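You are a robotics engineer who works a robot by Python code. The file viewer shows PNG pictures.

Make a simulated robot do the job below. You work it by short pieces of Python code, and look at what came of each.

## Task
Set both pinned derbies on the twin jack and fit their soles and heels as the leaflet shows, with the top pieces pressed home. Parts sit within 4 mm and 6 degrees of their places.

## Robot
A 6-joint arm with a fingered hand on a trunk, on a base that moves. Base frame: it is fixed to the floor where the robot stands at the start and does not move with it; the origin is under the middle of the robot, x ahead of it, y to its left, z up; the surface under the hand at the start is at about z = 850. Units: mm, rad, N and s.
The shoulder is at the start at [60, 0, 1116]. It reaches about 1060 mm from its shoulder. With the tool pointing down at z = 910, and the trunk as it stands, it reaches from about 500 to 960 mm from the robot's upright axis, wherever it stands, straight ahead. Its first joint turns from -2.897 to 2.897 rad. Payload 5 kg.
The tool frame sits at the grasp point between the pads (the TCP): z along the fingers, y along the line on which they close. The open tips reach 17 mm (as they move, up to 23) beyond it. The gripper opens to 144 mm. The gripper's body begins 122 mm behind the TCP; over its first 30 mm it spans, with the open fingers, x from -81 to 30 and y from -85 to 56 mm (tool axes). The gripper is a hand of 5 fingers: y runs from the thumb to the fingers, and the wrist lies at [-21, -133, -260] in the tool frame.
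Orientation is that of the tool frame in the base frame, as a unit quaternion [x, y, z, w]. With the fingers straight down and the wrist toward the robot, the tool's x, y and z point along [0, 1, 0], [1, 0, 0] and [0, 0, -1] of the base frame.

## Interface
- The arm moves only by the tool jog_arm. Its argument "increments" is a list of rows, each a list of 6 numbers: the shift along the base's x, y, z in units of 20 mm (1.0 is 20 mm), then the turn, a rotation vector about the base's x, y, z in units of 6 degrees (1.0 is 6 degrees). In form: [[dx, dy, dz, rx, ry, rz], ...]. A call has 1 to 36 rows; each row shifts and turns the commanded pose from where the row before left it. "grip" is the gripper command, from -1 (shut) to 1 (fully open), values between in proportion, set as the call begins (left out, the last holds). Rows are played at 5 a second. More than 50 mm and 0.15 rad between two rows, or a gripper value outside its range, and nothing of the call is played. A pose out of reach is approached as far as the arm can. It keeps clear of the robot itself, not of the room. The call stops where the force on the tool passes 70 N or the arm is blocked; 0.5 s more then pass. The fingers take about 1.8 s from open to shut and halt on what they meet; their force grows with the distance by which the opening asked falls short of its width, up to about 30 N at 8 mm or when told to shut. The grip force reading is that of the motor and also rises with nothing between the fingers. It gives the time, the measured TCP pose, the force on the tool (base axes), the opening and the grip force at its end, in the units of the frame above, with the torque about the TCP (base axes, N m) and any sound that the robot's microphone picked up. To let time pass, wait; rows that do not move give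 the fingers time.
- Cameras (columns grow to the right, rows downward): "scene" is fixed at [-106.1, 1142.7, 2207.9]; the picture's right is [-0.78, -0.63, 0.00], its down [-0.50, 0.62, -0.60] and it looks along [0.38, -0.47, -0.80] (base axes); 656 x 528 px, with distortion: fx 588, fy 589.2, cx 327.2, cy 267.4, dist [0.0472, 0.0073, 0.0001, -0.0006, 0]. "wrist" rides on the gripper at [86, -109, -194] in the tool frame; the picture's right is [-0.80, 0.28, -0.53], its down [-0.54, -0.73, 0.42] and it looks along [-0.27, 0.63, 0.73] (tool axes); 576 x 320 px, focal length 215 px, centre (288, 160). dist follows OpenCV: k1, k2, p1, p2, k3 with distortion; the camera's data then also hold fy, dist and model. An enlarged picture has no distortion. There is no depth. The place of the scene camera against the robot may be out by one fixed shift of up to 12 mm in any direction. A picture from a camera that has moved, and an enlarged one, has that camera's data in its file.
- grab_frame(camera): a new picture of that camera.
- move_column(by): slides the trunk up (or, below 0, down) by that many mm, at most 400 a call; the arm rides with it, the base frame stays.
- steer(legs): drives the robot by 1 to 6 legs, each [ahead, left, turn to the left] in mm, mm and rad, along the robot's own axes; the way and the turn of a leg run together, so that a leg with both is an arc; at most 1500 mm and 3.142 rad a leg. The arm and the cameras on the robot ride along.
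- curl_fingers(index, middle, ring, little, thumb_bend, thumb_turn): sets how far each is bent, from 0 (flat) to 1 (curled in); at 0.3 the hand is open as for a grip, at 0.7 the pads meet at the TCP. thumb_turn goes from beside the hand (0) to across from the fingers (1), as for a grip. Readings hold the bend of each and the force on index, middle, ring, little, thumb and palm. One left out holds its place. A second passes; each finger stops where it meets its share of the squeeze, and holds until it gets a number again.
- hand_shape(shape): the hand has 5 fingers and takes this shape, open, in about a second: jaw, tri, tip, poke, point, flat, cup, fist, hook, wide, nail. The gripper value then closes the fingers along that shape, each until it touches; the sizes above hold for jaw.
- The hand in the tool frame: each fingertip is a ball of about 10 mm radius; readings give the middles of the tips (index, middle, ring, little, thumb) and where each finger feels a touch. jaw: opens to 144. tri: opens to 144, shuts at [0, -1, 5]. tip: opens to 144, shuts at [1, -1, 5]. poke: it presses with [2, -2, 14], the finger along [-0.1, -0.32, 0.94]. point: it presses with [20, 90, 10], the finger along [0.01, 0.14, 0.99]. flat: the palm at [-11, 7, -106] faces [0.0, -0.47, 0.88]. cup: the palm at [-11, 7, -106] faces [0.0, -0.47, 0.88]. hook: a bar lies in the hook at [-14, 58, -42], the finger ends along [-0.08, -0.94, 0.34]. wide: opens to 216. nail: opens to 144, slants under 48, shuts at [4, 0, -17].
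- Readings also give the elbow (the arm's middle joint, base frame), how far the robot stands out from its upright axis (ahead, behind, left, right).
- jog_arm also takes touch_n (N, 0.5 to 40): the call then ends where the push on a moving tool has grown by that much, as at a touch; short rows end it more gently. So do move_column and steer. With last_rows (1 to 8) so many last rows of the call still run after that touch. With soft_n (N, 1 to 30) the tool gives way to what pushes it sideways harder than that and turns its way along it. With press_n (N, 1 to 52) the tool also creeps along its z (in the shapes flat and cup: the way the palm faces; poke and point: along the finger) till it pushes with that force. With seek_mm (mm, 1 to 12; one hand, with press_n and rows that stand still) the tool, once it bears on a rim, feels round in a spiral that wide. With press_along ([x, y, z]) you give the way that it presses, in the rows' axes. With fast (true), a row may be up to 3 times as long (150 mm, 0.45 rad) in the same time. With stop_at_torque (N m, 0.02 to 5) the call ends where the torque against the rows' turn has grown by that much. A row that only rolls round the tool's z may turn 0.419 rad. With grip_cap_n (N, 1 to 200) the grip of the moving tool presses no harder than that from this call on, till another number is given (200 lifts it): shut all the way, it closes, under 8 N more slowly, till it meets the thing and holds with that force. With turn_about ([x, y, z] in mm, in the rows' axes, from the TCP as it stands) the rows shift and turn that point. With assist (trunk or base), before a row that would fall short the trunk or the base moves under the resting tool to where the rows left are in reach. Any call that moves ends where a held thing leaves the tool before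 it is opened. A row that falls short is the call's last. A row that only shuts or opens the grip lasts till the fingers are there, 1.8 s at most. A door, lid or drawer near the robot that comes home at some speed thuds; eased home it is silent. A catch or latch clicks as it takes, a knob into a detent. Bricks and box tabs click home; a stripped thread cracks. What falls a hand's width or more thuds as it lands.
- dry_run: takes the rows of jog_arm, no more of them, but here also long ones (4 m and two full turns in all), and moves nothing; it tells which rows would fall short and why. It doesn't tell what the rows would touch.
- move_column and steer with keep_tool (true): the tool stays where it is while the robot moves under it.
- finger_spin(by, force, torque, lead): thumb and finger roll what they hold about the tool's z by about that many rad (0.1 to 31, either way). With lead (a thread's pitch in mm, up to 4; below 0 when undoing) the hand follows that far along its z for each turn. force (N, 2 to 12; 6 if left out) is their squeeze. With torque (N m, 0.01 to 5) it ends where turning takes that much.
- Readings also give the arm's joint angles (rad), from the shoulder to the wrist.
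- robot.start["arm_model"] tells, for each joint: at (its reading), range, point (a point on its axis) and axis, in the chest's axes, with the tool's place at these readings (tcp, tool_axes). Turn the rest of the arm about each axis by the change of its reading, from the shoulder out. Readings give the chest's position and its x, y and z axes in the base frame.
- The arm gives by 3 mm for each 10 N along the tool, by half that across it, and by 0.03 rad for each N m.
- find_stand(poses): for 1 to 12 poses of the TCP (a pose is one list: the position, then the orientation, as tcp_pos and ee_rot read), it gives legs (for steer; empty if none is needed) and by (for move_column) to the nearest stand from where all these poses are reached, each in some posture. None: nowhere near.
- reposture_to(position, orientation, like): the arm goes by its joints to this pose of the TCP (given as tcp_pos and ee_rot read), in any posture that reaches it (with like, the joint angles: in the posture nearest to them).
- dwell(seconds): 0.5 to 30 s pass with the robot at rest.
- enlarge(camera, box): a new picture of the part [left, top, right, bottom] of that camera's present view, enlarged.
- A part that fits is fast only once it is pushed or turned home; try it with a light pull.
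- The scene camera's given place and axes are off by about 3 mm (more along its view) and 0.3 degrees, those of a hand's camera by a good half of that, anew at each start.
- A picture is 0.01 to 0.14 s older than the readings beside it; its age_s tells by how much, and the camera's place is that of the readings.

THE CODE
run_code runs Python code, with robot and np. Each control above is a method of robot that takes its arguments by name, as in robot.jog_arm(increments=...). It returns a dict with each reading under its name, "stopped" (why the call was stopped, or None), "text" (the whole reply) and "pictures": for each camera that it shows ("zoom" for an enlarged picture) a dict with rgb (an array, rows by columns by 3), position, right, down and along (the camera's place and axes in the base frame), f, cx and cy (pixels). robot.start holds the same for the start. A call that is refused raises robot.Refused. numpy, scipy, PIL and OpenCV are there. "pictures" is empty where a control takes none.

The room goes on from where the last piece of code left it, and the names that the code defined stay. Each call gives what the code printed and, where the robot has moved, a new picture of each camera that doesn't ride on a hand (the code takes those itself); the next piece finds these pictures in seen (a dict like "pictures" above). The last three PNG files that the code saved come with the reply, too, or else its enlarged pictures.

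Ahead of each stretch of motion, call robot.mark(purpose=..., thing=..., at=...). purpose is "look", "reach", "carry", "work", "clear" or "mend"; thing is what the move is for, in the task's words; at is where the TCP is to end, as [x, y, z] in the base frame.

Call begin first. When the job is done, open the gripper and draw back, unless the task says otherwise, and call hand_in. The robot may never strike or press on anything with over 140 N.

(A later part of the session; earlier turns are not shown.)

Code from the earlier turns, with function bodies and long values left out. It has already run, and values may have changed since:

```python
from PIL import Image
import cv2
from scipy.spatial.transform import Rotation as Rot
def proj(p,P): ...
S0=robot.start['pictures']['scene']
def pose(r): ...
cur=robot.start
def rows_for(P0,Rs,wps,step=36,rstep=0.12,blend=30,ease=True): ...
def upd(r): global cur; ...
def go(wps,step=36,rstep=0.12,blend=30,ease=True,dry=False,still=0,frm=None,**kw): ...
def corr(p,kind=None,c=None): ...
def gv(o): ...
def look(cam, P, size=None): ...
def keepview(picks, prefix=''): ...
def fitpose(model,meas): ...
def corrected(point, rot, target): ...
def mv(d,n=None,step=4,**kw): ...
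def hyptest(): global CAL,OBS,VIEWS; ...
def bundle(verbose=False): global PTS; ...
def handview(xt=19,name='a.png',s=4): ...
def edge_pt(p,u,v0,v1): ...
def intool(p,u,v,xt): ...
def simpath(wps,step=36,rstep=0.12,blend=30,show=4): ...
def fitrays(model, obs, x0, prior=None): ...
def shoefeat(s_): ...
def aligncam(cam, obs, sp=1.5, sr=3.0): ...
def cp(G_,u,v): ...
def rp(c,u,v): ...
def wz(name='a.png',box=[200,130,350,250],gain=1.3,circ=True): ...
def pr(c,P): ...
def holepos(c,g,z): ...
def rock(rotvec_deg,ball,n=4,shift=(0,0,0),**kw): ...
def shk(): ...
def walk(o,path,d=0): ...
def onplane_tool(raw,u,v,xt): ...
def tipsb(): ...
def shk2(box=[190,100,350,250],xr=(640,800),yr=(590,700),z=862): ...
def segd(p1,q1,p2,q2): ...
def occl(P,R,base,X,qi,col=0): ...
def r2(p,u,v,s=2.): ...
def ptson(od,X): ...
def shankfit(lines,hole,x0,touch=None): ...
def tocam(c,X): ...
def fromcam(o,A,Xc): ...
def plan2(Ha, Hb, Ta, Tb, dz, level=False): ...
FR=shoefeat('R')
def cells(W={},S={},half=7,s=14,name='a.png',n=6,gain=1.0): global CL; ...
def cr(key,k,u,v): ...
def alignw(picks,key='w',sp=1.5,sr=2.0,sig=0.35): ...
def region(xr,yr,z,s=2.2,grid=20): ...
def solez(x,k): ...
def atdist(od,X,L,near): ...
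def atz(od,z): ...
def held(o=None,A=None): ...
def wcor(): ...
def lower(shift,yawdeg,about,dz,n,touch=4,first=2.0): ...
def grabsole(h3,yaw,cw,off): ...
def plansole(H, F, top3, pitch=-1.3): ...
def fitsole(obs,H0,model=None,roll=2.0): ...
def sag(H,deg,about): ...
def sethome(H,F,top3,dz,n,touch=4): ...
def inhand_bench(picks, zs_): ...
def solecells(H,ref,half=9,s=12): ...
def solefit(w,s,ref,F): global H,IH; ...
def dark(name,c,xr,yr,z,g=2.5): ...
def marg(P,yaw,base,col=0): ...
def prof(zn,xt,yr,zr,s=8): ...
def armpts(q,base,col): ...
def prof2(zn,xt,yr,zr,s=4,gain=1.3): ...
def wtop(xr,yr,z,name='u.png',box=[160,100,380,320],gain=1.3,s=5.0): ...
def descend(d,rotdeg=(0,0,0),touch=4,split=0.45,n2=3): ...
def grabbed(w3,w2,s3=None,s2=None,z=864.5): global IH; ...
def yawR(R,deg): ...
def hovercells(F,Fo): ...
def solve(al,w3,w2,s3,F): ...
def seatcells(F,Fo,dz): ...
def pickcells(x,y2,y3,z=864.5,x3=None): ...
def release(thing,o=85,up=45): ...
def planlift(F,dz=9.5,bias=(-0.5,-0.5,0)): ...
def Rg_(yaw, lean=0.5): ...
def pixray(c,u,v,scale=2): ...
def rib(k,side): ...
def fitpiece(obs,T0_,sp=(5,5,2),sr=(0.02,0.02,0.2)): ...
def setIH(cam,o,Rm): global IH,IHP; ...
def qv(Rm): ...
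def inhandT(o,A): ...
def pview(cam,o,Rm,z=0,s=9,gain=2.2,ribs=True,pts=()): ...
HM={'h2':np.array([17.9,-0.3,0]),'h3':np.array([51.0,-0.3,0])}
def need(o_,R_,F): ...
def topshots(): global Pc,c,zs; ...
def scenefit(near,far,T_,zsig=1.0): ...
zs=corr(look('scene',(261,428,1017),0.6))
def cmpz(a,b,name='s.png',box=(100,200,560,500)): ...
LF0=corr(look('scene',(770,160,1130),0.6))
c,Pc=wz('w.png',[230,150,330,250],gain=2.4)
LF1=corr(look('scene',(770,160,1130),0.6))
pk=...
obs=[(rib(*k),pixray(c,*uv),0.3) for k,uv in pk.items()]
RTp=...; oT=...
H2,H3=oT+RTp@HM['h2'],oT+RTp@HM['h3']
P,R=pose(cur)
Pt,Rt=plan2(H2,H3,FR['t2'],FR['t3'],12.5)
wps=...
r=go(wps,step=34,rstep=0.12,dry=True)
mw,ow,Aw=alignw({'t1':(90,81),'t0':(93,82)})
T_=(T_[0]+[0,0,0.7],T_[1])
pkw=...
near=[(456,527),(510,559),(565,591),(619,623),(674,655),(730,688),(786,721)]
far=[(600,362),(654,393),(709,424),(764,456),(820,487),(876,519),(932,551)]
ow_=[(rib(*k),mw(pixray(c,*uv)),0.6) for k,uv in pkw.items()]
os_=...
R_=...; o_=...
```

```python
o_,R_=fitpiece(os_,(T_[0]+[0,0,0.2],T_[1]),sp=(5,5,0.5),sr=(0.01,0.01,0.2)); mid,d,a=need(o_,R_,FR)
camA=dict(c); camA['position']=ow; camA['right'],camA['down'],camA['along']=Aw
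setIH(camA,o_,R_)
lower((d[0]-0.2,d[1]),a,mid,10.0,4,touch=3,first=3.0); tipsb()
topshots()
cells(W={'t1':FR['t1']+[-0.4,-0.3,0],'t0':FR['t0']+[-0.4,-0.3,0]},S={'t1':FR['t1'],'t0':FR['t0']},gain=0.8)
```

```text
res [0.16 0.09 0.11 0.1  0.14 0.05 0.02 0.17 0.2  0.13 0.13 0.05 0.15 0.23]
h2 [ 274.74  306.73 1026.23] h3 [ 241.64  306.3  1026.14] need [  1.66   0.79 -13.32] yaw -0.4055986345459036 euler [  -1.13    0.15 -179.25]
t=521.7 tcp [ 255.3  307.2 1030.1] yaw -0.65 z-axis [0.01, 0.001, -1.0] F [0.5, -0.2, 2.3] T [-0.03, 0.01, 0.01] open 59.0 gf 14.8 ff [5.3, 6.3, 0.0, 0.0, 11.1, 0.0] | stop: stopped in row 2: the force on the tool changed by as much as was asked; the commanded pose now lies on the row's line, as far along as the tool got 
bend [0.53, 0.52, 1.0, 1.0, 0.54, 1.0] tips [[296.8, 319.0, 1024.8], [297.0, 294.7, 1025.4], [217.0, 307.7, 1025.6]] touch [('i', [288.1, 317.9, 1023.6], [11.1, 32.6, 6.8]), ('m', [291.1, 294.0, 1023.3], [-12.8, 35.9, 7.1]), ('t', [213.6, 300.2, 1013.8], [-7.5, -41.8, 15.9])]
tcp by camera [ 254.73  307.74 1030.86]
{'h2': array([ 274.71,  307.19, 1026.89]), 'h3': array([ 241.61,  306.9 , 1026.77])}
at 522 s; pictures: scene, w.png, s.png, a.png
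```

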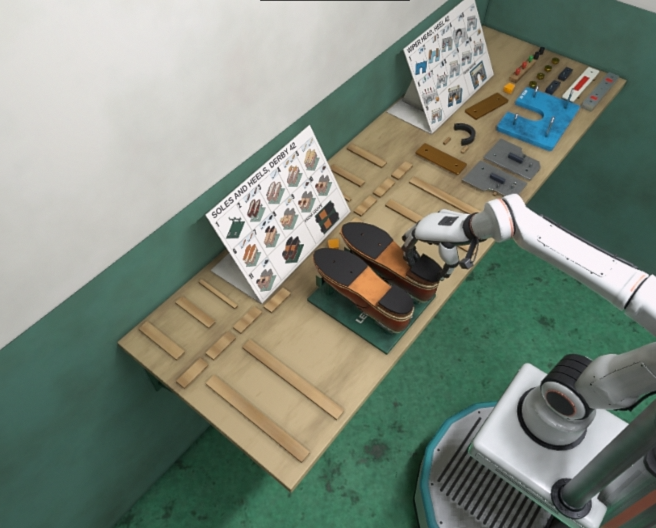

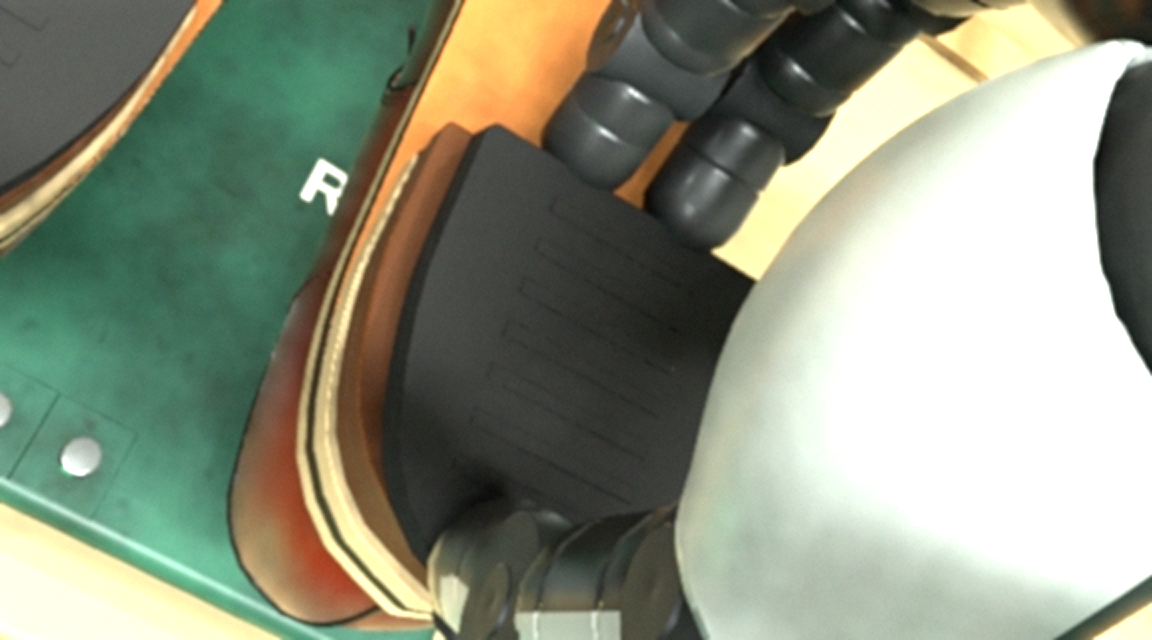

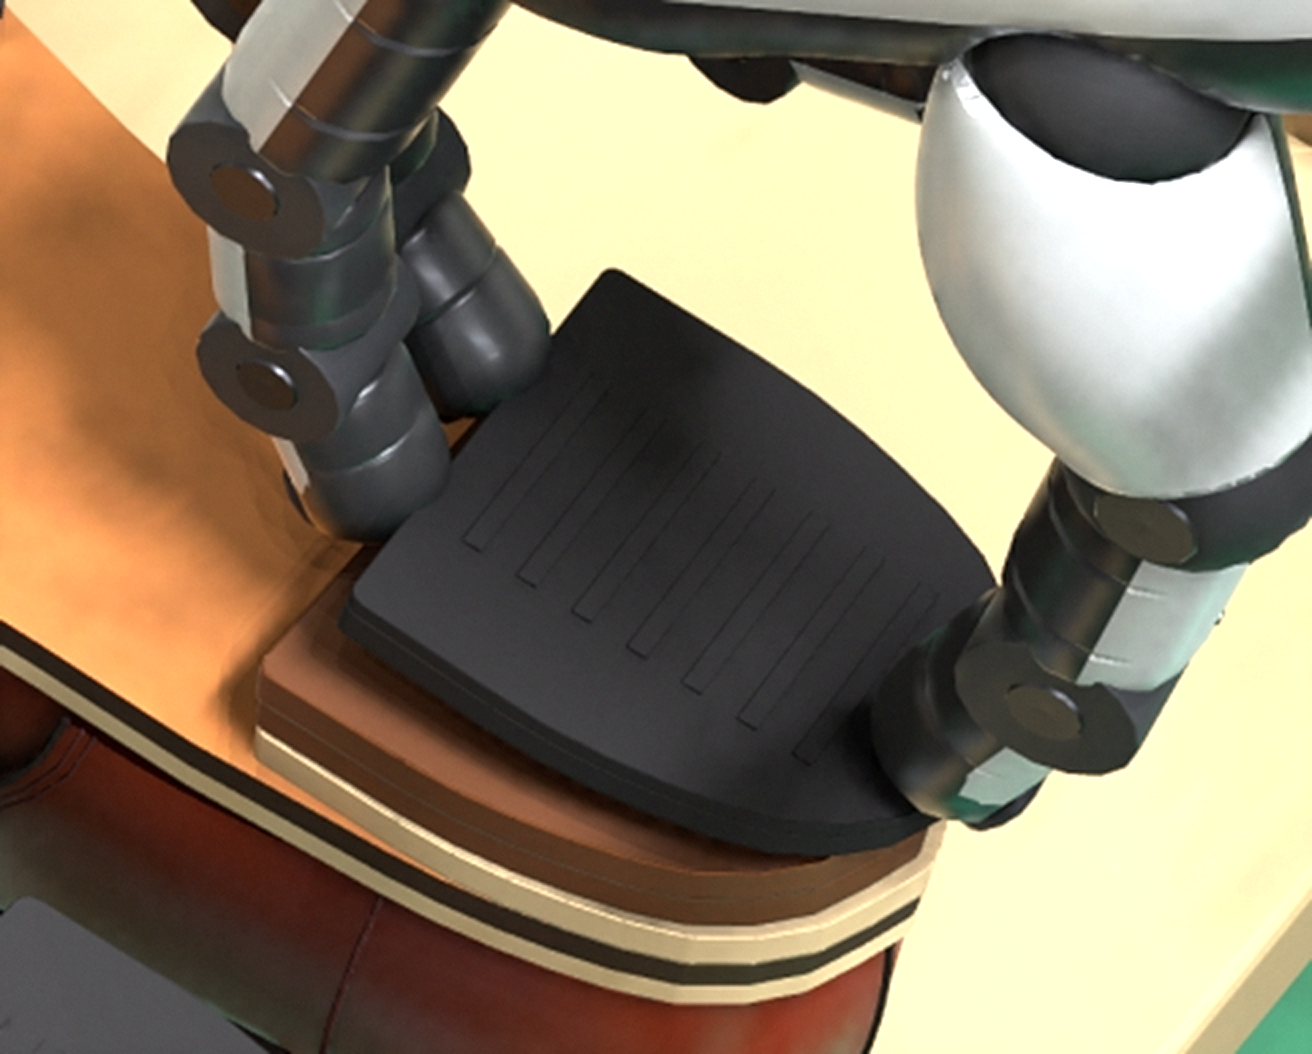

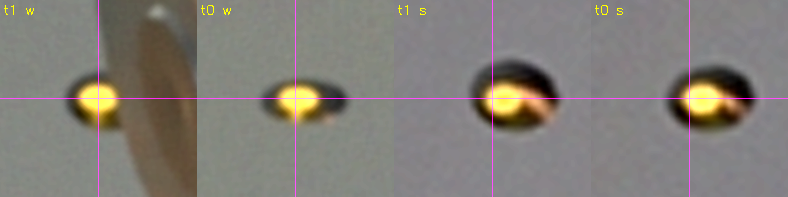

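```python
mw,ow,Aw=alignw({'t1':(98,97),'t0':(101,98)})
near=[(482,552),(536,587),(591,622),(646,658),(701,693),(756,729),(811,764)]; far=[(611,385),(666,420),(720,454),(775,489),(830,524),(885,559),(940,595)]
pkw={(1,-1):(551,210),(2,-1):(535,251),(3,-1):(519,292),(4,-1):(503,335),(5,-1):(487,380),(6,-1):(470,425),(2,1):(684,334),(3,1):(671,374),(4,1):(657,416),(5,1):(643,459),(6,1):(630,503)}
ow_=[(rib(*k),mw(pixray(c,*uv)),0.5) for k,uv in pkw.items()]
os_=[(rib(k+1,-1),pixray(zs,*uv),0.2) for k,uv in enumerate(near)]+[(rib(k+1,1),pixray(zs,*uv),0.2) for k,uv in enumerate(far)]
T0_=(np.array([289,306,1025.5]),Rot.from_euler('xyz',[0,8,183],degrees=True).as_matrix())
for ob in (ow_,os_,ow_+os_):
    o_,R_=fitpiece(ob,T0_,sp=(5,5,1.5),sr=(0.2,0.2,0.2)); need(o_,R_,FR)
    print('  flat',o_,'apex top',o_+R_@[75.3,0,0],'apex bottom',o_+R_@[75.3,0,-7],'pins in piece frame',R_.T@(FR['t3']-o_),R_.T@(FR['t2']-o_))
Image.fromarray(pview(zs,o_,R_,pts=[(0,33),(0,-33),(75.7,0)])).save('t.png')
print(cur['text'])
```

```text
align [-0.11  0.08  0.04  0.03 -0.02  0.19] res [0.1 0.1]
res [0.31 0.11 0.16 0.07 0.19 0.18 0.15 0.1  0.08 0.16 0.04]
h2 [ 270.36  305.3  1023.04] h3 [ 237.86  303.07 1017.19] need [ 5.74  3.11 -7.25] yaw -3.571524491985377 euler [  -3.15   10.17 -176.08]
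  flat [ 287.96  306.21 1026.18] apex top [ 214.02  301.14 1012.89] apex bottom [ 215.22  301.61 1006.01] pins in piece frame [46.14 -3.75 -5.43] [ 13.63  -1.37 -11.2 ]
res [0.08 0.01 0.04 0.04 0.02 0.04 0.08 0.14 0.04 0.09 0.03 0.05 0.09 0.16]
h2 [ 269.6   305.07 1023.13] h3 [ 236.92  303.05 1018.29] need [ 6.59  3.24 -7.84] yaw -3.186675619445011 euler [  -3.76    8.4  -176.47]
  flat [ 287.3   305.86 1025.73] apex top [ 212.95  301.27 1014.73] apex bottom [ 213.94  301.79 1007.82] pins in piece frame [45.24 -3.63 -6.54] [ 12.55  -1.47 -11.29]
res [0.31 0.09 0.01 0.08 0.26 0.19 0.42 0.39 0.27 0.32 0.38 0.11 0.02 0.03 0.05 0.02 0.05 0.11 0.09 0.05 0.05 0.02 0.06 0.09 0.16]
h2 [ 269.16  306.15 1024.66] h3 [ 236.49  304.11 1019.79] need [ 7.03  2.17 -9.35] yaw -3.2343058297539096 euler [  -3.84    8.47 -176.42]
  flat [ 286.85  306.96 1027.28] apex top [ 212.52  302.31 1016.19] apex bottom [ 213.52  302.84 1009.28] pins in piece frame [45.1  -2.43 -8.  ] [ 12.42  -0.23 -12.79]
clock: 521.7
tcp_pos: [255.3, 307.2, 1030.1]
ee_rot: [0.711, 0.703, 0.004, 0.003]
wrist_force: [0.5, -0.2, 2.3]
torque: [-0.03, 0.01, 0.01]
opening: 59.0
grasp_force: 14.8
shape: tri
bend: [0.53, 0.52, 1.0, 1.0, 0.54, 1.0]
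finger forces: [5.3, 6.3, 0.0, 0.0, 11.1, 0.0]
fingertips: [[12.3, 41.3, 5.7], [-12.0, 41.8, 5.1], [-35.2, -5.7, -93.4], [-52.9, -6.6, -100.4], [0.1, -38.3, 4.1]]
touch: [[11.1, 32.6, 6.8], [-12.8, 35.9, 7.1], -, -, [-7.5, -41.8, 15.9]]
joint angles: [0.134, -0.463, 0.0, 2.101, -0.169, 1.0, -0.424]
elbow: [-294.0, 341.1, 1277.1]
joints allow a turn about the tool's z of: [2.443, -1.92]
trunk travel left (down, up): [-353.0, 237.0]
robot x, y, heading: [-226.0, 323.1, 0.008]
stands out: [574.0, 319.0, 319.0, 319.0]
chest position: [-227.5, 324.0, 944.5]
chest axes: [[1.0, 0.0043, -0.0001], [-0.0043, 1.0, -0.0004], [0.0001, 0.0004, 1.0]]
stopped in row 2: the force on the tool changed by as much as was asked; the commanded pose now lies on the row's line, as far along as the tool got
at 522 s; pictures: t.png
```

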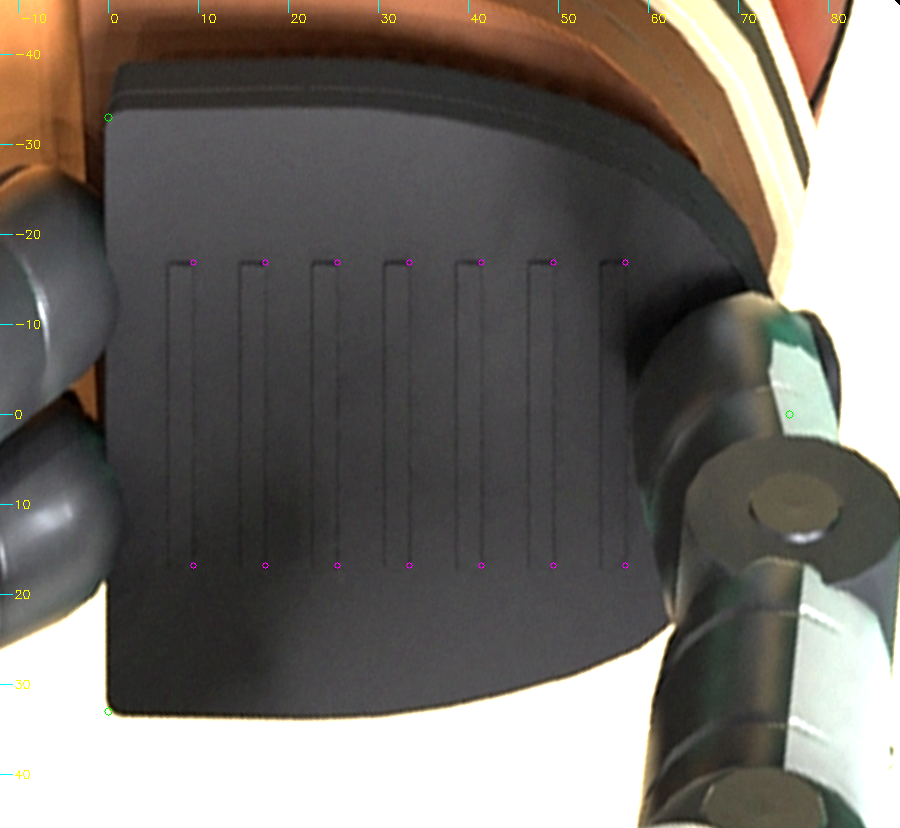

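```python
o_,R_=fitpiece(os_+[(m,r_,1.0) for m,r_,s_ in ow_],(np.array([287.2,306,1026.1]),Rot.from_euler('xyz',[-3.7,8.5,183.5],degrees=True).as_matrix()),sp=(5,5,0.3),sr=(0.2,0.2,0.2))
print(o_,Rot.from_matrix(R_).as_euler('xyz',degrees=True),R_.T@(FR['t3']-o_))
m3=o_+R_@np.array([51,-0.3,-7.0])
yawT=np.degrees(np.arctan2(*(FR['t3']-FR['t2'])[[1,0]]))
Rw=Rot.from_euler('xyz',[0,2.5,yawT],degrees=True).as_matrix()
rot=Rot.from_matrix(Rw@R_.T); print(rot.as_rotvec(degrees=True),m3)
P,R=pose(cur)
tg=np.array([FR['t3'][0],FR['t3'][1],m3[2]+ (FR['t3'][2]-(o_+R_@np.r_[(R_.T@(FR['t3']-o_))[:2],-7.0])[2])*0+0.5])
Pn,Rn=corrected(m3,rot,tg); print(tg,Pn-P)
robot.mark(purpose='mend',thing='top piece for the right shoe',at=[float(x) for x in Pn.round(1)])
rows=rows_for(P,R,[(Pn,Rn)],step=3,rstep=0.04,blend=0,ease=False); print(len(rows))
upd(robot.jog_arm(increments=rows,grip=gv(55),grip_cap_n=4)); tipsb()
c,Pc=wz('w.png',[230,150,330,250],gain=2.0)
BOXR=[int(x) for x in np.r_[proj(corr(S0),(260,307,1014))[0]-[33,26],proj(corr(S0),(260,307,1014))[0]+[33,27]]]
def zR(name='s.png'):
    z_=corr(robot.enlarge(camera='scene',box=BOXR)['pictures']['zoom']); Image.fromarray(np.clip(cv2.resize(z_['rgb'],None,fx=2,fy=2,interpolation=cv2.INTER_CUBIC)*1.8,0,255).astype(np.uint8)).save(name); return z_
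zs=zR()
```

```text
res [0.11 0.02 0.05 0.05 0.02 0.05 0.08 0.12 0.02 0.09 0.03 0.05 0.08 0.16 0.63 0.38 0.39 0.3  0.1  0.13 0.68 0.67 0.56 0.58 0.6 ]
[ 287.14  306.28 1026.26] [  -3.79    8.3  -176.48] [45.17 -3.14 -7.13]
[-3.97  5.67 -3.53] [ 237.73  304.01 1012.  ]
[ 243.3  307.2 1012.5] [ 7.46  3.24 -1.56]
4
t=522.9 tcp [ 263.   310.  1028.5] yaw -4.65 z-axis [-0.093, -0.067, -0.993] F [-0.7, -1.7, 3.4] T [0.03, 0.05, 0.01] open 59.5 gf 4.2 ff [0.7, 1.5, 0.0, 0.0, 4.2, 0.0] | stop: None 
bend [0.54, 0.53, 1.0, 1.0, 0.54, 1.0] tips [[302.3, 318.3, 1019.0], [302.7, 293.2, 1021.1], [222.5, 311.8, 1027.6]] touch [('i', [292.6, 319.3, 1017.9], [12.2, 29.6, 7.2]), ('m', [293.4, 293.3, 1018.3], [-13.6, 32.4, 8.4]), ('t', [220.4, 308.8, 1017.4], [-3.5, -41.2, 15.1])]
tcp by camera [ 262.    309.45 1029.28]
at 523 s; pictures: scene, w.png, s.png
```

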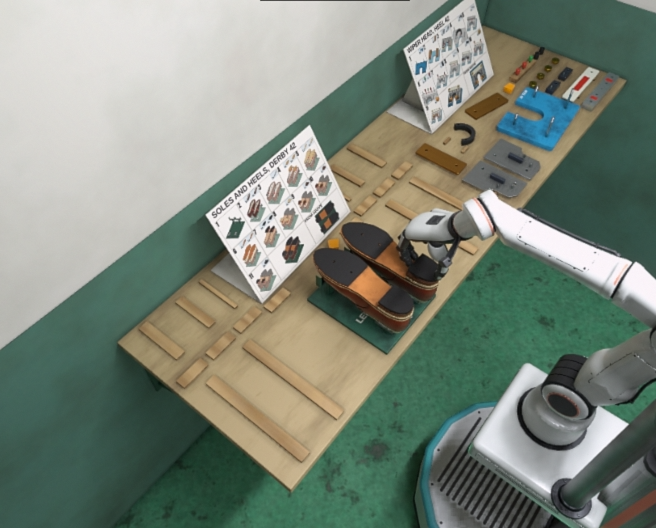

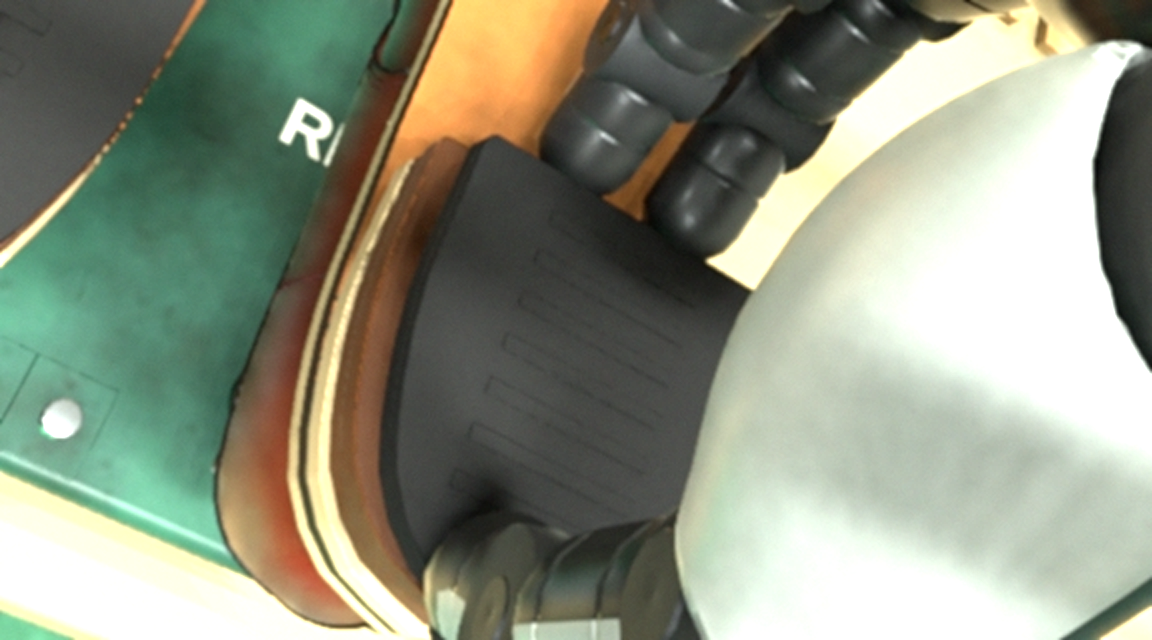

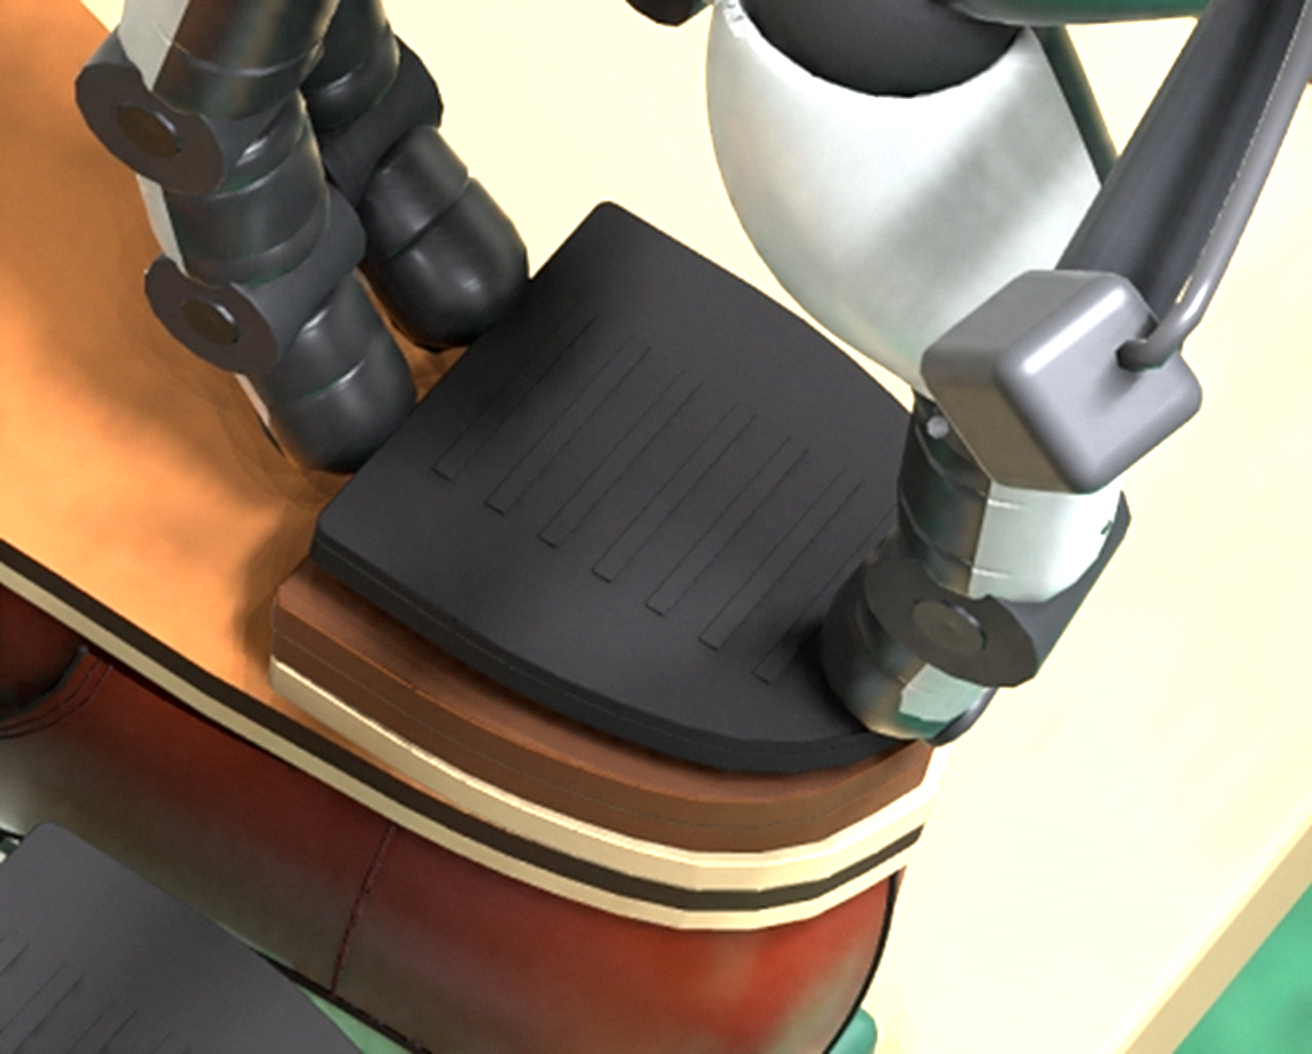

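```python
cells(W={'t1':FR['t1']+[-0.4,-0.3,0],'t0':FR['t0']+[-0.4,-0.3,0]},S={'t1':FR['t1'],'t0':FR['t0']},gain=0.8)
near=[(448,479),(501,513),(555,547),(609,581),(662,615),(716,650),(770,684)]; far=[(596,315),(649,348),(702,382),(755,415),(808,449),(861,483)]
pkw={(1,-1):(549,220),(2,-1):(534,260),(3,-1):(518,303),(4,-1):(502,346),(5,-1):(485,391),(6,-1):(468,437),(7,-1):(450,484),(1,1):(695,305),(2,1):(682,345),(3,1):(668,386),(4,1):(655,429),(5,1):(643,472)}
ow_=[(rib(*k),pixray(c,*uv),0.5) for k,uv in pkw.items()]
os_=[(rib(k+1,-1),pixray(zs,*uv),0.2) for k,uv in enumerate(near)]+[(rib(k+1,1),pixray(zs,*uv),0.2) for k,uv in enumerate(far)]
for zf in (1020,1021.5):
  T0_=(np.array([294,307,zf]),Rot.from_euler('xyz',[0,2.5,180],degrees=True).as_matrix())
  for ob in (ow_,os_):
    o_,R_=fitpiece(ob,T0_,sp=(5,5,0.2),sr=(0.1,0.1,0.2)); need(o_,R_,FR)
    print('  flat',o_,'pins in piece frame',R_.T@(FR['t3']-o_),R_.T@(FR['t2']-o_))
Image.fromarray(pview(zs,o_,R_,pts=[(0,33),(0,-33),(75.7,0)])).save('t.png')
```

```text
res [0.59 0.53 0.17 0.04 0.18 0.29 0.33 0.36 0.14 0.15 0.36 0.38]
h2 [ 275.81  304.21 1018.9 ] h3 [ 242.78  304.04 1016.8 ] need [ 0.55  3.17 -4.98] yaw 0.04457072962254193 euler [   0.93    3.65 -179.7 ]
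  flat [ 293.68  304.01 1020.05] pins in piece frame [50.71 -3.52 -3.87] [17.68 -3.58 -6.04]
res [0.26 0.21 0.07 0.06 0.04 0.12 0.15 0.11 0.07 0.06 0.08 0.11 0.13]
h2 [ 274.86  304.54 1019.04] h3 [ 241.81  304.53 1017.22] need [ 1.52  2.77 -5.26] yaw 0.32462780131186697 euler [  -0.38    3.15 -179.98]
  flat [ 292.73  304.25 1020.02] pins in piece frame [49.74 -2.94 -4.42] [16.7  -3.12 -6.3 ]
res [0.39 0.38 0.08 0.01 0.14 0.2  0.16 0.3  0.11 0.16 0.3  0.25]
h2 [ 275.18  305.03 1020.42] h3 [ 242.15  304.83 1018.37] need [ 1.18  2.37 -6.53] yaw 0.0061248541785984085 euler [   0.33    3.55 -179.66]
  flat [ 293.05  304.83 1021.53] pins in piece frame [50.18 -2.7  -5.52] [17.14 -2.71 -7.63]
res [0.23 0.19 0.05 0.06 0.04 0.11 0.13 0.09 0.06 0.05 0.07 0.09 0.11]
h2 [ 274.39  305.62 1020.54] h3 [ 241.34  305.61 1018.74] need [ 1.98  1.69 -6.77] yaw 0.3251328357296076 euler [  -0.47    3.12 -179.98]
  flat [ 292.27  305.32 1021.52] pins in piece frame [49.36 -1.84 -5.95] [16.31 -2.02 -7.82]
at 523 s; pictures: a.png, t.png
```

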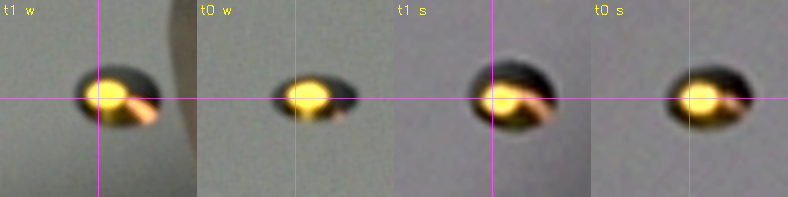

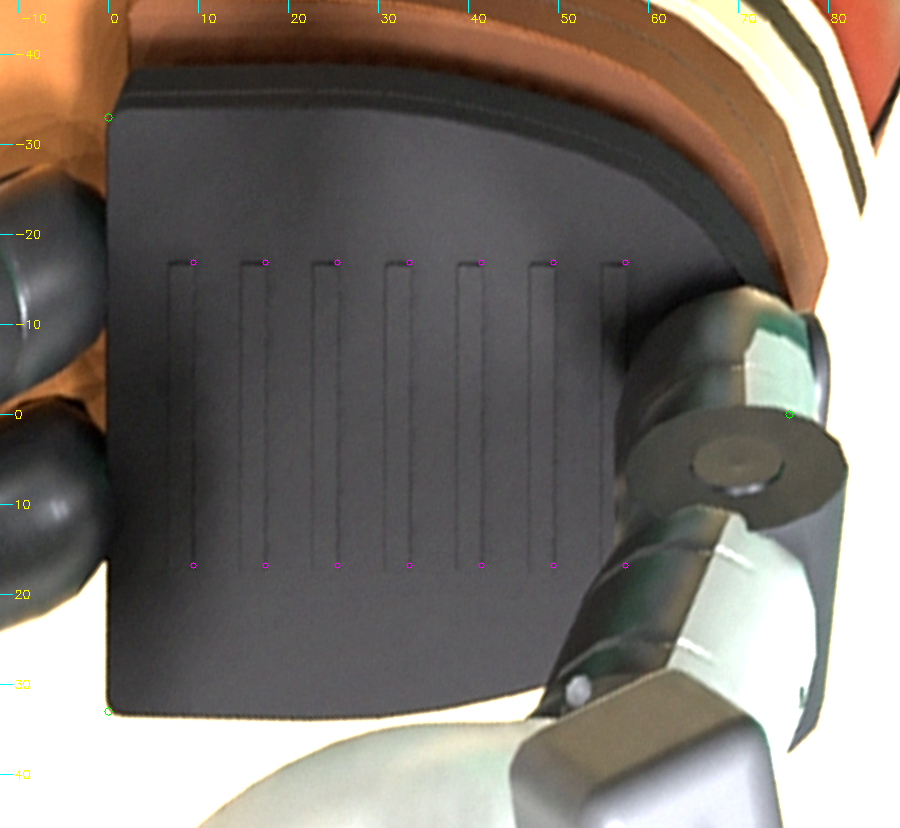

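```python
P,R=pose(cur)
rot=Rot.from_rotvec([0,1.8,0.2],degrees=True)
Pn,Rn=corrected(np.array([242,306.4,1012.9]),rot,np.array([242+2.2,306.4+0.9,1012.9-0.5]))
rows=rows_for(P,R,[(Pn,Rn)],step=1.3,rstep=0.02,blend=0,ease=False); print(len(rows),Pn-P)
upd(robot.jog_arm(increments=rows)); tipsb()
c,Pc=wz('w.png',[230,150,330,250],gain=2.0)
zs=zR()
```

```text
3 [ 2.67  0.97 -1.17]
t=524.0 tcp [ 266.2  312.4 1026.9] yaw -4.01 z-axis [-0.126, -0.069, -0.99] F [0.0, -0.4, 2.7] T [0.02, 0.13, -0.01] open 57.3 gf 4.0 ff [0.1, 0.7, 0.1, 0.0, 3.0, 0.0] | stop: None 
bend [0.54, 0.54, 1.0, 1.0, 0.55, 1.0] tips [[305.1, 321.2, 1016.1], [303.4, 297.0, 1018.6], [228.1, 314.9, 1028.0]] touch [('m', [294.3, 296.5, 1017.1], [-13.4, 30.1, 7.2]), ('t', [223.9, 319.2, 1013.9], [5.2, -40.8, 17.7])]
tcp by camera [ 266.15  312.68 1027.41]
at 524 s; pictures: scene, w.png, s.png
```

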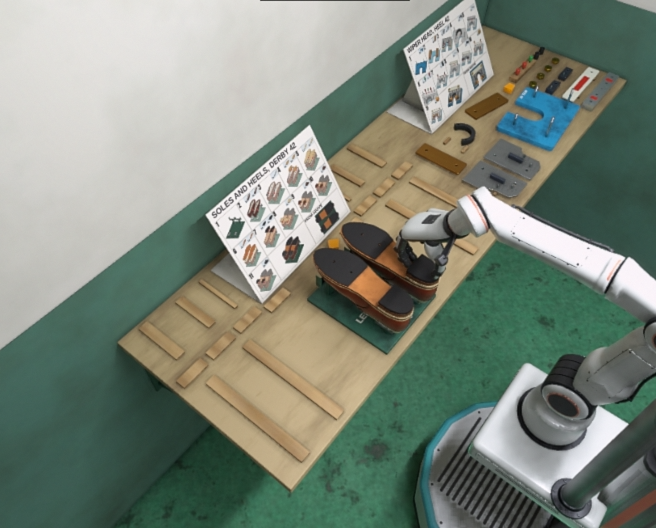

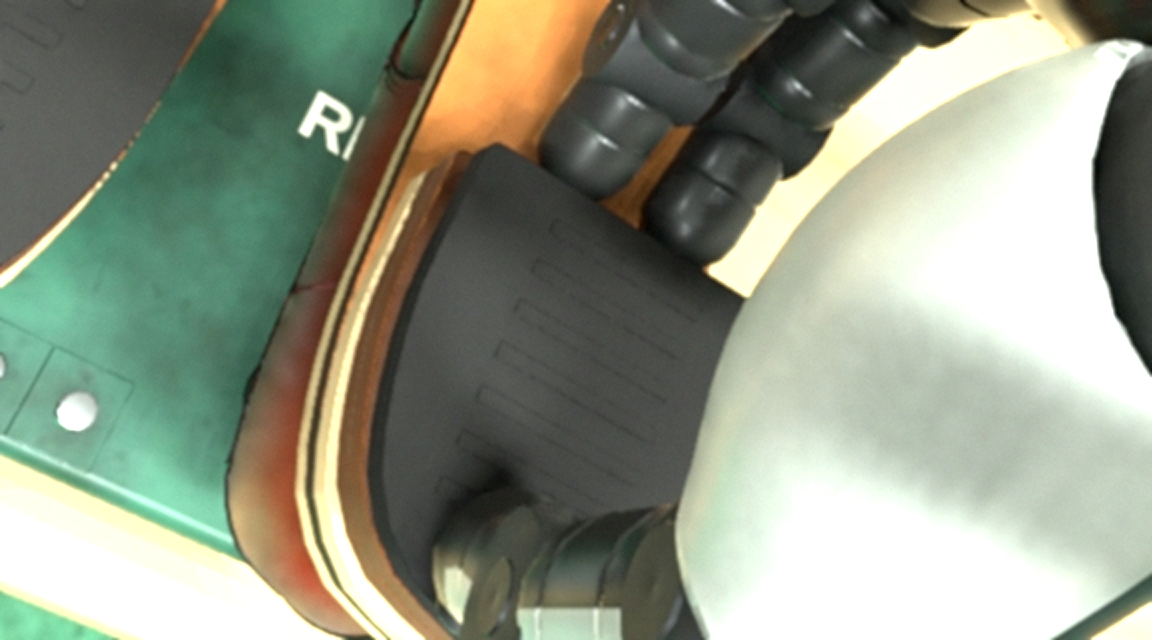

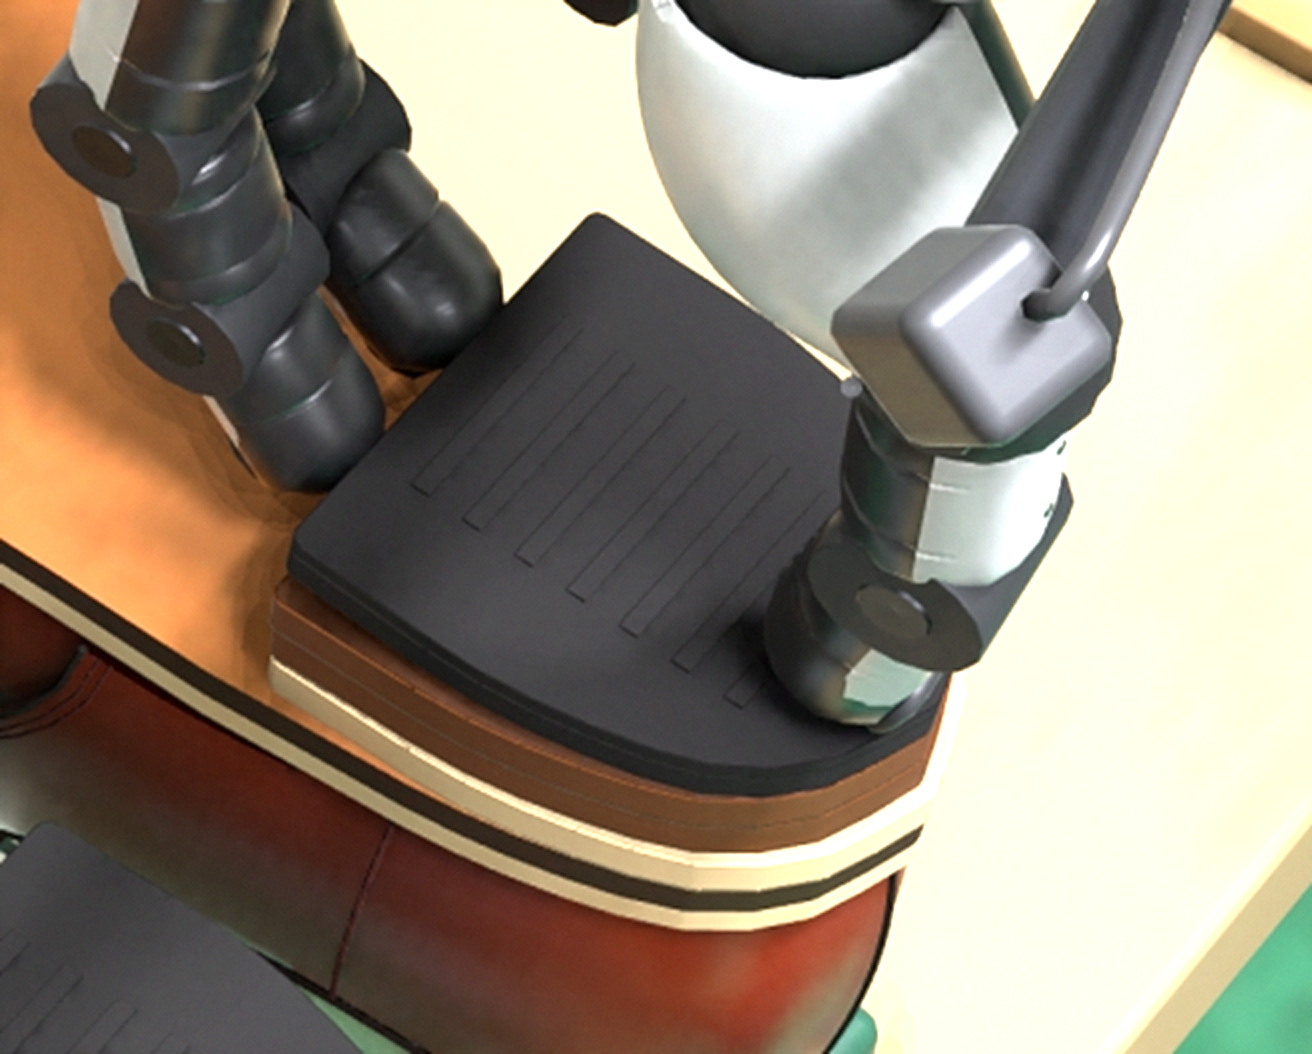

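```python
near=[(429,496),(480,531),(532,566),(584,601),(636,637),(689,672),(742,708)]; far=[(582,329),(633,364),(685,398),(737,433),(790,468)]
os_=[(rib(k+1,-1),pixray(zs,*uv),0.2) for k,uv in enumerate(near)]+[(rib(k+1,1),pixray(zs,*uv),0.2) for k,uv in enumerate(far)]
for zf in (1018,1019,1020,1021):
    T0_=(np.array([294,307,zf]),Rot.from_euler('xyz',[0,2.5,180],degrees=True).as_matrix())
    o_,R_=fitpiece(os_,T0_,sp=(5,5,0.2),sr=(0.1,0.1,0.2))
    print('  flat',o_,Rot.from_matrix(R_).as_euler('xyz',degrees=True),'pins in piece frame',R_.T@(FR['t3']-o_),R_.T@(FR['t2']-o_))
```

```text
res [0.03 0.05 0.03 0.05 0.07 0.03 0.07 0.06 0.07 0.04 0.02 0.15]
  flat [ 293.84  305.99 1018.01] [  1.71   3.71 178.74] pins in piece frame [50.78 -0.15 -1.82] [17.76 -1.15 -3.99]
res [0.05 0.04 0.02 0.05 0.07 0.03 0.06 0.05 0.07 0.04 0.02 0.14]
  flat [ 293.53  306.7  1019.  ] [  1.65   3.69 178.73] pins in piece frame [50.51  0.53 -2.88] [17.5  -0.46 -5.04]
res [0.07 0.03 0.01 0.05 0.07 0.03 0.04 0.05 0.07 0.04 0.01 0.12]
  flat [ 293.21  307.42 1020.  ] [  1.58   3.66 178.73] pins in piece frame [50.25  1.22 -3.93] [17.23  0.22 -6.08]
res [0.09 0.02 0.   0.04 0.07 0.04 0.03 0.05 0.07 0.04 0.02 0.1 ]
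  flat [ 292.9   308.13 1021.  ] [  1.52   3.64 178.72] pins in piece frame [49.98  1.91 -4.99] [16.96  0.91 -7.12]
at 524 s; pictures: none, as the robot has not moved
```

```python
P,R=pose(cur)
robot.mark(purpose='clear',thing='top piece on the right shoe',at=[256,304,1048])
mv((0.3,0,2.5),n=1)
P,R=pose(cur)
go([(P+[0,0,8],R),((257,303.5,1048),Rg_(0,0.3))],step=10,rstep=0.05,blend=4,grip=gv(80),grip_cap_n=15); tipsb()
c,Pc=wz('w.png',[200,130,360,280],gain=1.6)
zs=zR()
```

```text
t=524.7 tcp [ 265.2  312.2 1028.6] yaw -4.00 z-axis [-0.124, -0.069, -0.99] F [0.9, -0.2, -1.0] T [0.0, -0.01, 0.0] open 52.8 gf 0.1 ff [0.2, 0.7, 0.0, 0.0, 0.1, 0.0] | stop: None 
t=526.9 tcp [ 260.5  303.2 1047.3] yaw -0.32 z-axis [0.006, 0.003, -1.0] F [0.1, 0.2, 0.3] T [-0.03, -0.01, -0.03] open 77.6 gf 0.0 ff [0.0, 0.0, 0.0, 0.0, 0.1, 0.1] | stop: None 
bend [0.48, 0.48, 0.95, 0.96, 0.5, 1.0] tips [[310.3, 314.1, 1041.3], [309.9, 290.3, 1041.0], [209.6, 303.5, 1043.4]] touch []
tcp by camera [ 259.21  303.03 1048.07]
at 527 s; pictures: scene, w.png, s.png
```

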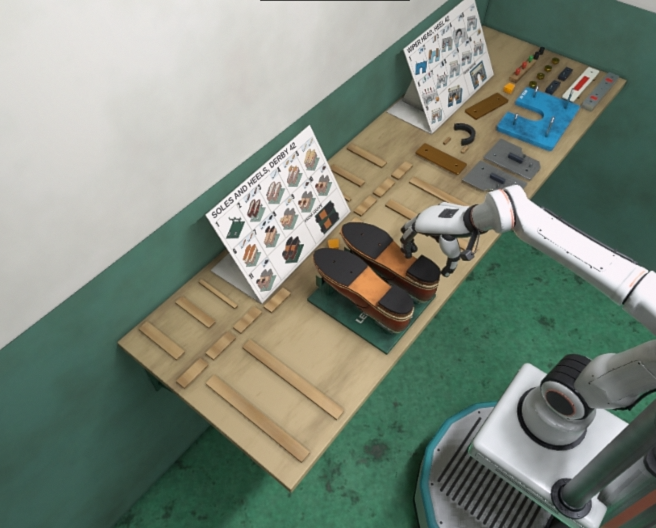

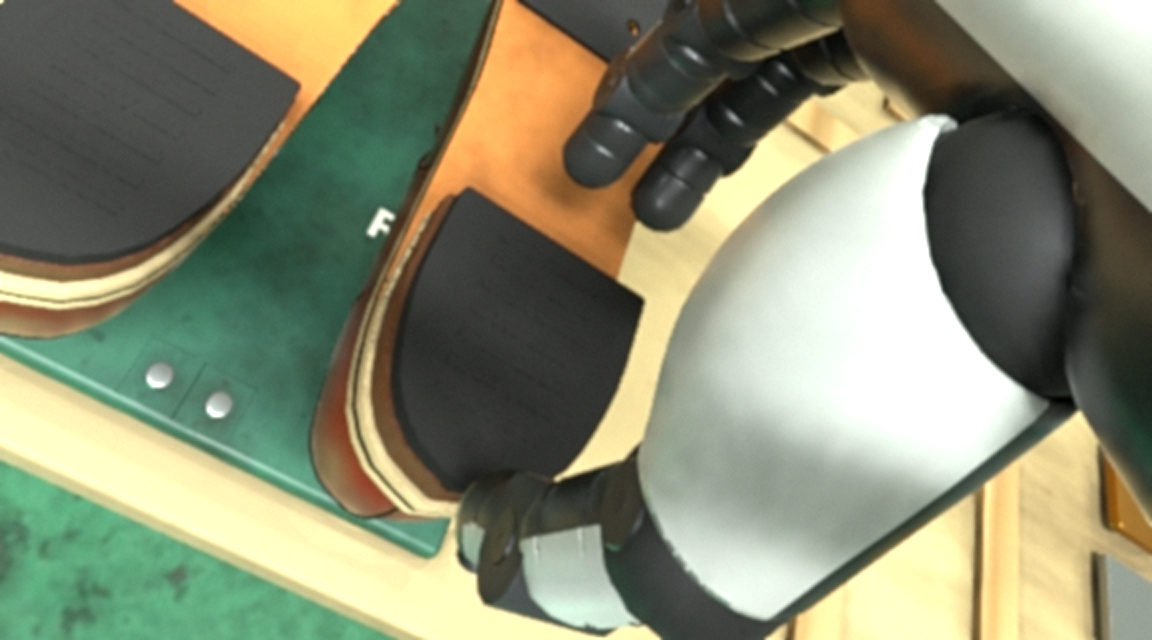

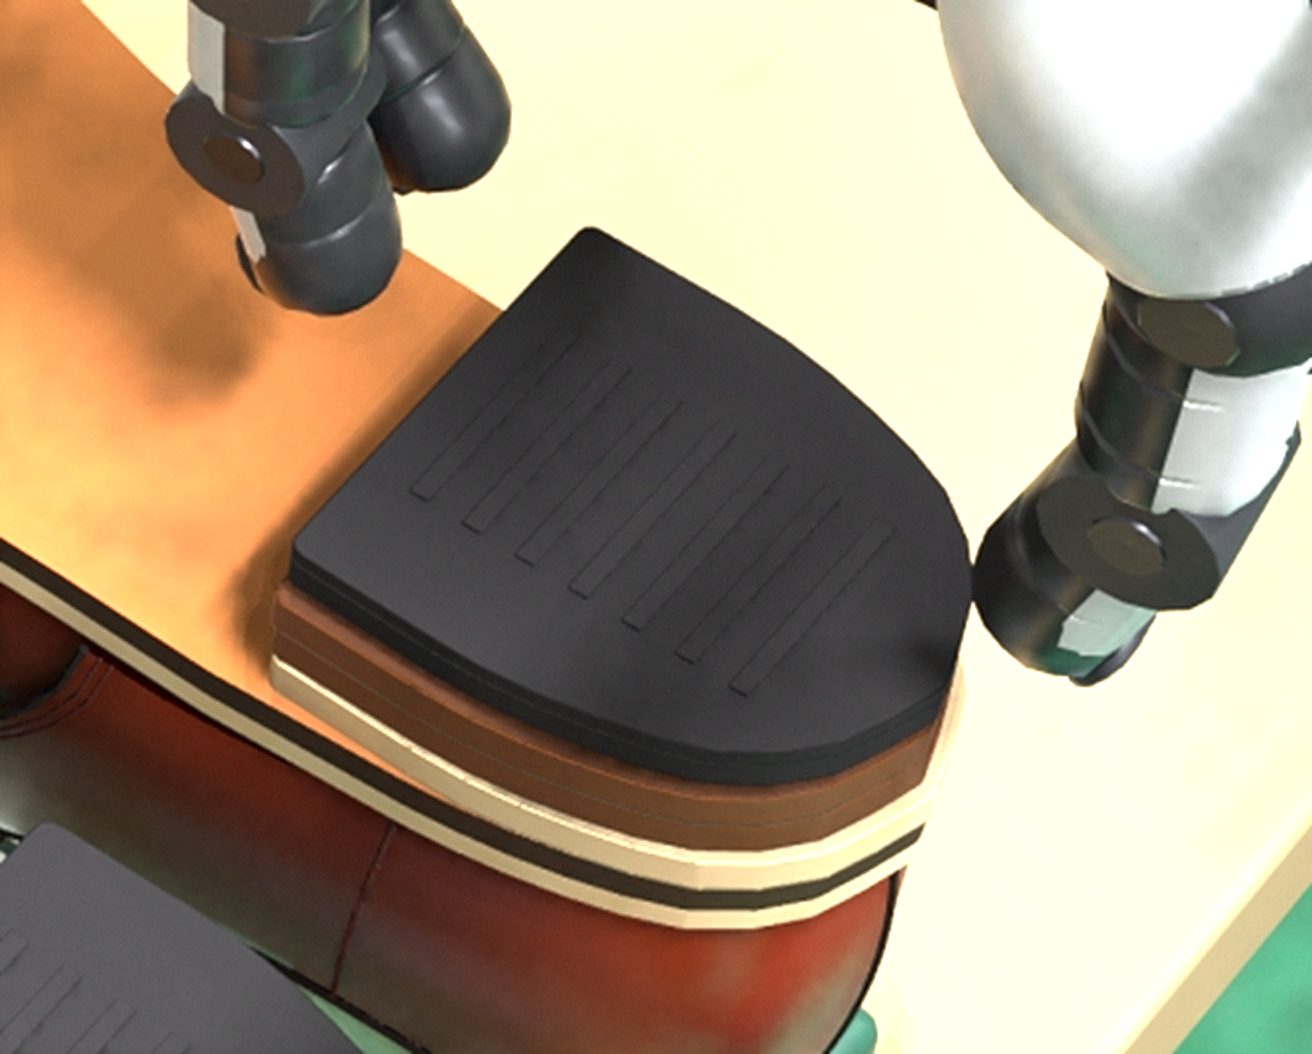

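```python
near=[(427,501),(480,533),(532,565),(585,598),(638,630),(692,663),(746,696)]; far=[(579,337),(631,369),(683,401),(736,433),(788,466),(841,498),(894,531)]
os_=[(rib(k+1,-1),pixray(zs,*uv),0.2) for k,uv in enumerate(near)]+[(rib(k+1,1),pixray(zs,*uv),0.2) for k,uv in enumerate(far)]
for zf in (1017,1018,1019):
    T0_=(np.array([294,307,zf]),Rot.from_euler('xyz',[0,0,180],degrees=True).as_matrix())
    o_,R_=fitpiece(os_,T0_,sp=(5,5,0.2),sr=(0.1,0.1,0.2))
    print('  flat',o_,Rot.from_matrix(R_).as_euler('xyz',degrees=True),'pins in piece frame',R_.T@(FR['t3']-o_),R_.T@(FR['t2']-o_))
```

```text
res [0.13 0.07 0.05 0.05 0.08 0.08 0.13 0.11 0.07 0.04 0.06 0.09 0.07 0.14]
  flat [ 293.69  306.78 1017.  ] [ -0.13  -0.04 178.98] pins in piece frame [50.38  0.48 -4.13] [17.29 -0.3  -4.17]
res [0.13 0.09 0.04 0.04 0.08 0.08 0.13 0.12 0.08 0.04 0.06 0.09 0.08 0.15]
  flat [ 293.38  307.5  1017.99] [ -0.19  -0.06 178.99] pins in piece frame [50.06  1.2  -5.14] [16.97  0.41 -5.17]
res [0.14 0.1  0.03 0.04 0.08 0.08 0.12 0.13 0.08 0.04 0.06 0.1  0.1  0.17]
  flat [ 293.07  308.21 1018.99] [ -0.25  -0.07 178.99] pins in piece frame [49.74  1.92 -6.15] [16.65  1.13 -6.17]
at 527 s; pictures: none, as the robot has not moved
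```

```python
robot.mark(purpose='work',thing='top piece on the right shoe',at=[256.5,300,1031])
zR0=zs
upd(robot.hand_shape(shape='poke'))
upd(robot.jog_arm(increments=[[-3.2/20,-2.7/20,-7/20,0,0,0]]+[[0,0,-3/20,0,0,0]]*4,touch_n=3)); tipsb()
r=upd(robot.jog_arm(increments=[[0]*6]*7,press_n=30,press_along=[0,0,-1])); tipsb(); print(cur['text'][-120:])
zR1=zR('u.png'); cmpz(zR0,zR1)
```

```text
t=528.5 tcp [ 260.2  303.1 1047.7] yaw -0.41 z-axis [0.004, 0.001, -1.0] F [-0.5, -0.8, -0.1] T [0.01, -0.05, -0.02] open 0.1 gf 0.1 ff [0.0, 0.0, 0.0, 0.0, 0.0, 0.0] | stop: None 
t=530.4 tcp [ 256.   299.7 1032. ] yaw -0.41 z-axis [0.004, 0.001, -1.0] F [-0.1, -0.1, 1.0] T [0.01, 0.0, 0.02] open 0.1 gf 0.1 ff [0.0, 0.0, 0.0, 0.0, 0.1, 0.0] | stop: stopped in row 5: the force on the tool changed by as much as was asked; the commanded pose now lies on the row's line, as far along as the tool got 
bend [0.71, 0.93, 0.95, 0.96, 1.0, 1.0] tips [[256.4, 302.7, 1027.4], [250.5, 286.6, 1098.0], [250.0, 308.2, 1090.4]] touch []
t=532.3 tcp [ 257.5  298.7 1028.4] yaw -0.33 z-axis [0.028, 0.006, -1.0] F [3.0, -1.3, 30.3] T [0.2, -0.13, -0.01] open 0.1 gf 0.1 ff [30.0, 0.1, 0.0, 0.0, 0.1, 0.0] | stop: None 
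bend [0.71, 0.93, 0.95, 0.96, 1.0, 1.0] tips [[254.1, 301.8, 1025.9], [250.5, 285.4, 1094.2], [250.2, 307.3, 1086.3]] touch [('i', [260.0, 306.3, 1015.0], [7.5, 2.1, 13.5])]
st position: [-229.8, 324.7, 943.7]
chest axes: [[1.0, 0.0042, 0.0008], [-0.0042, 1.0, -0.0003], [-0.0008, 0.0003, 1.0]]
at 532 s; pictures: scene, u.png, s.png
```

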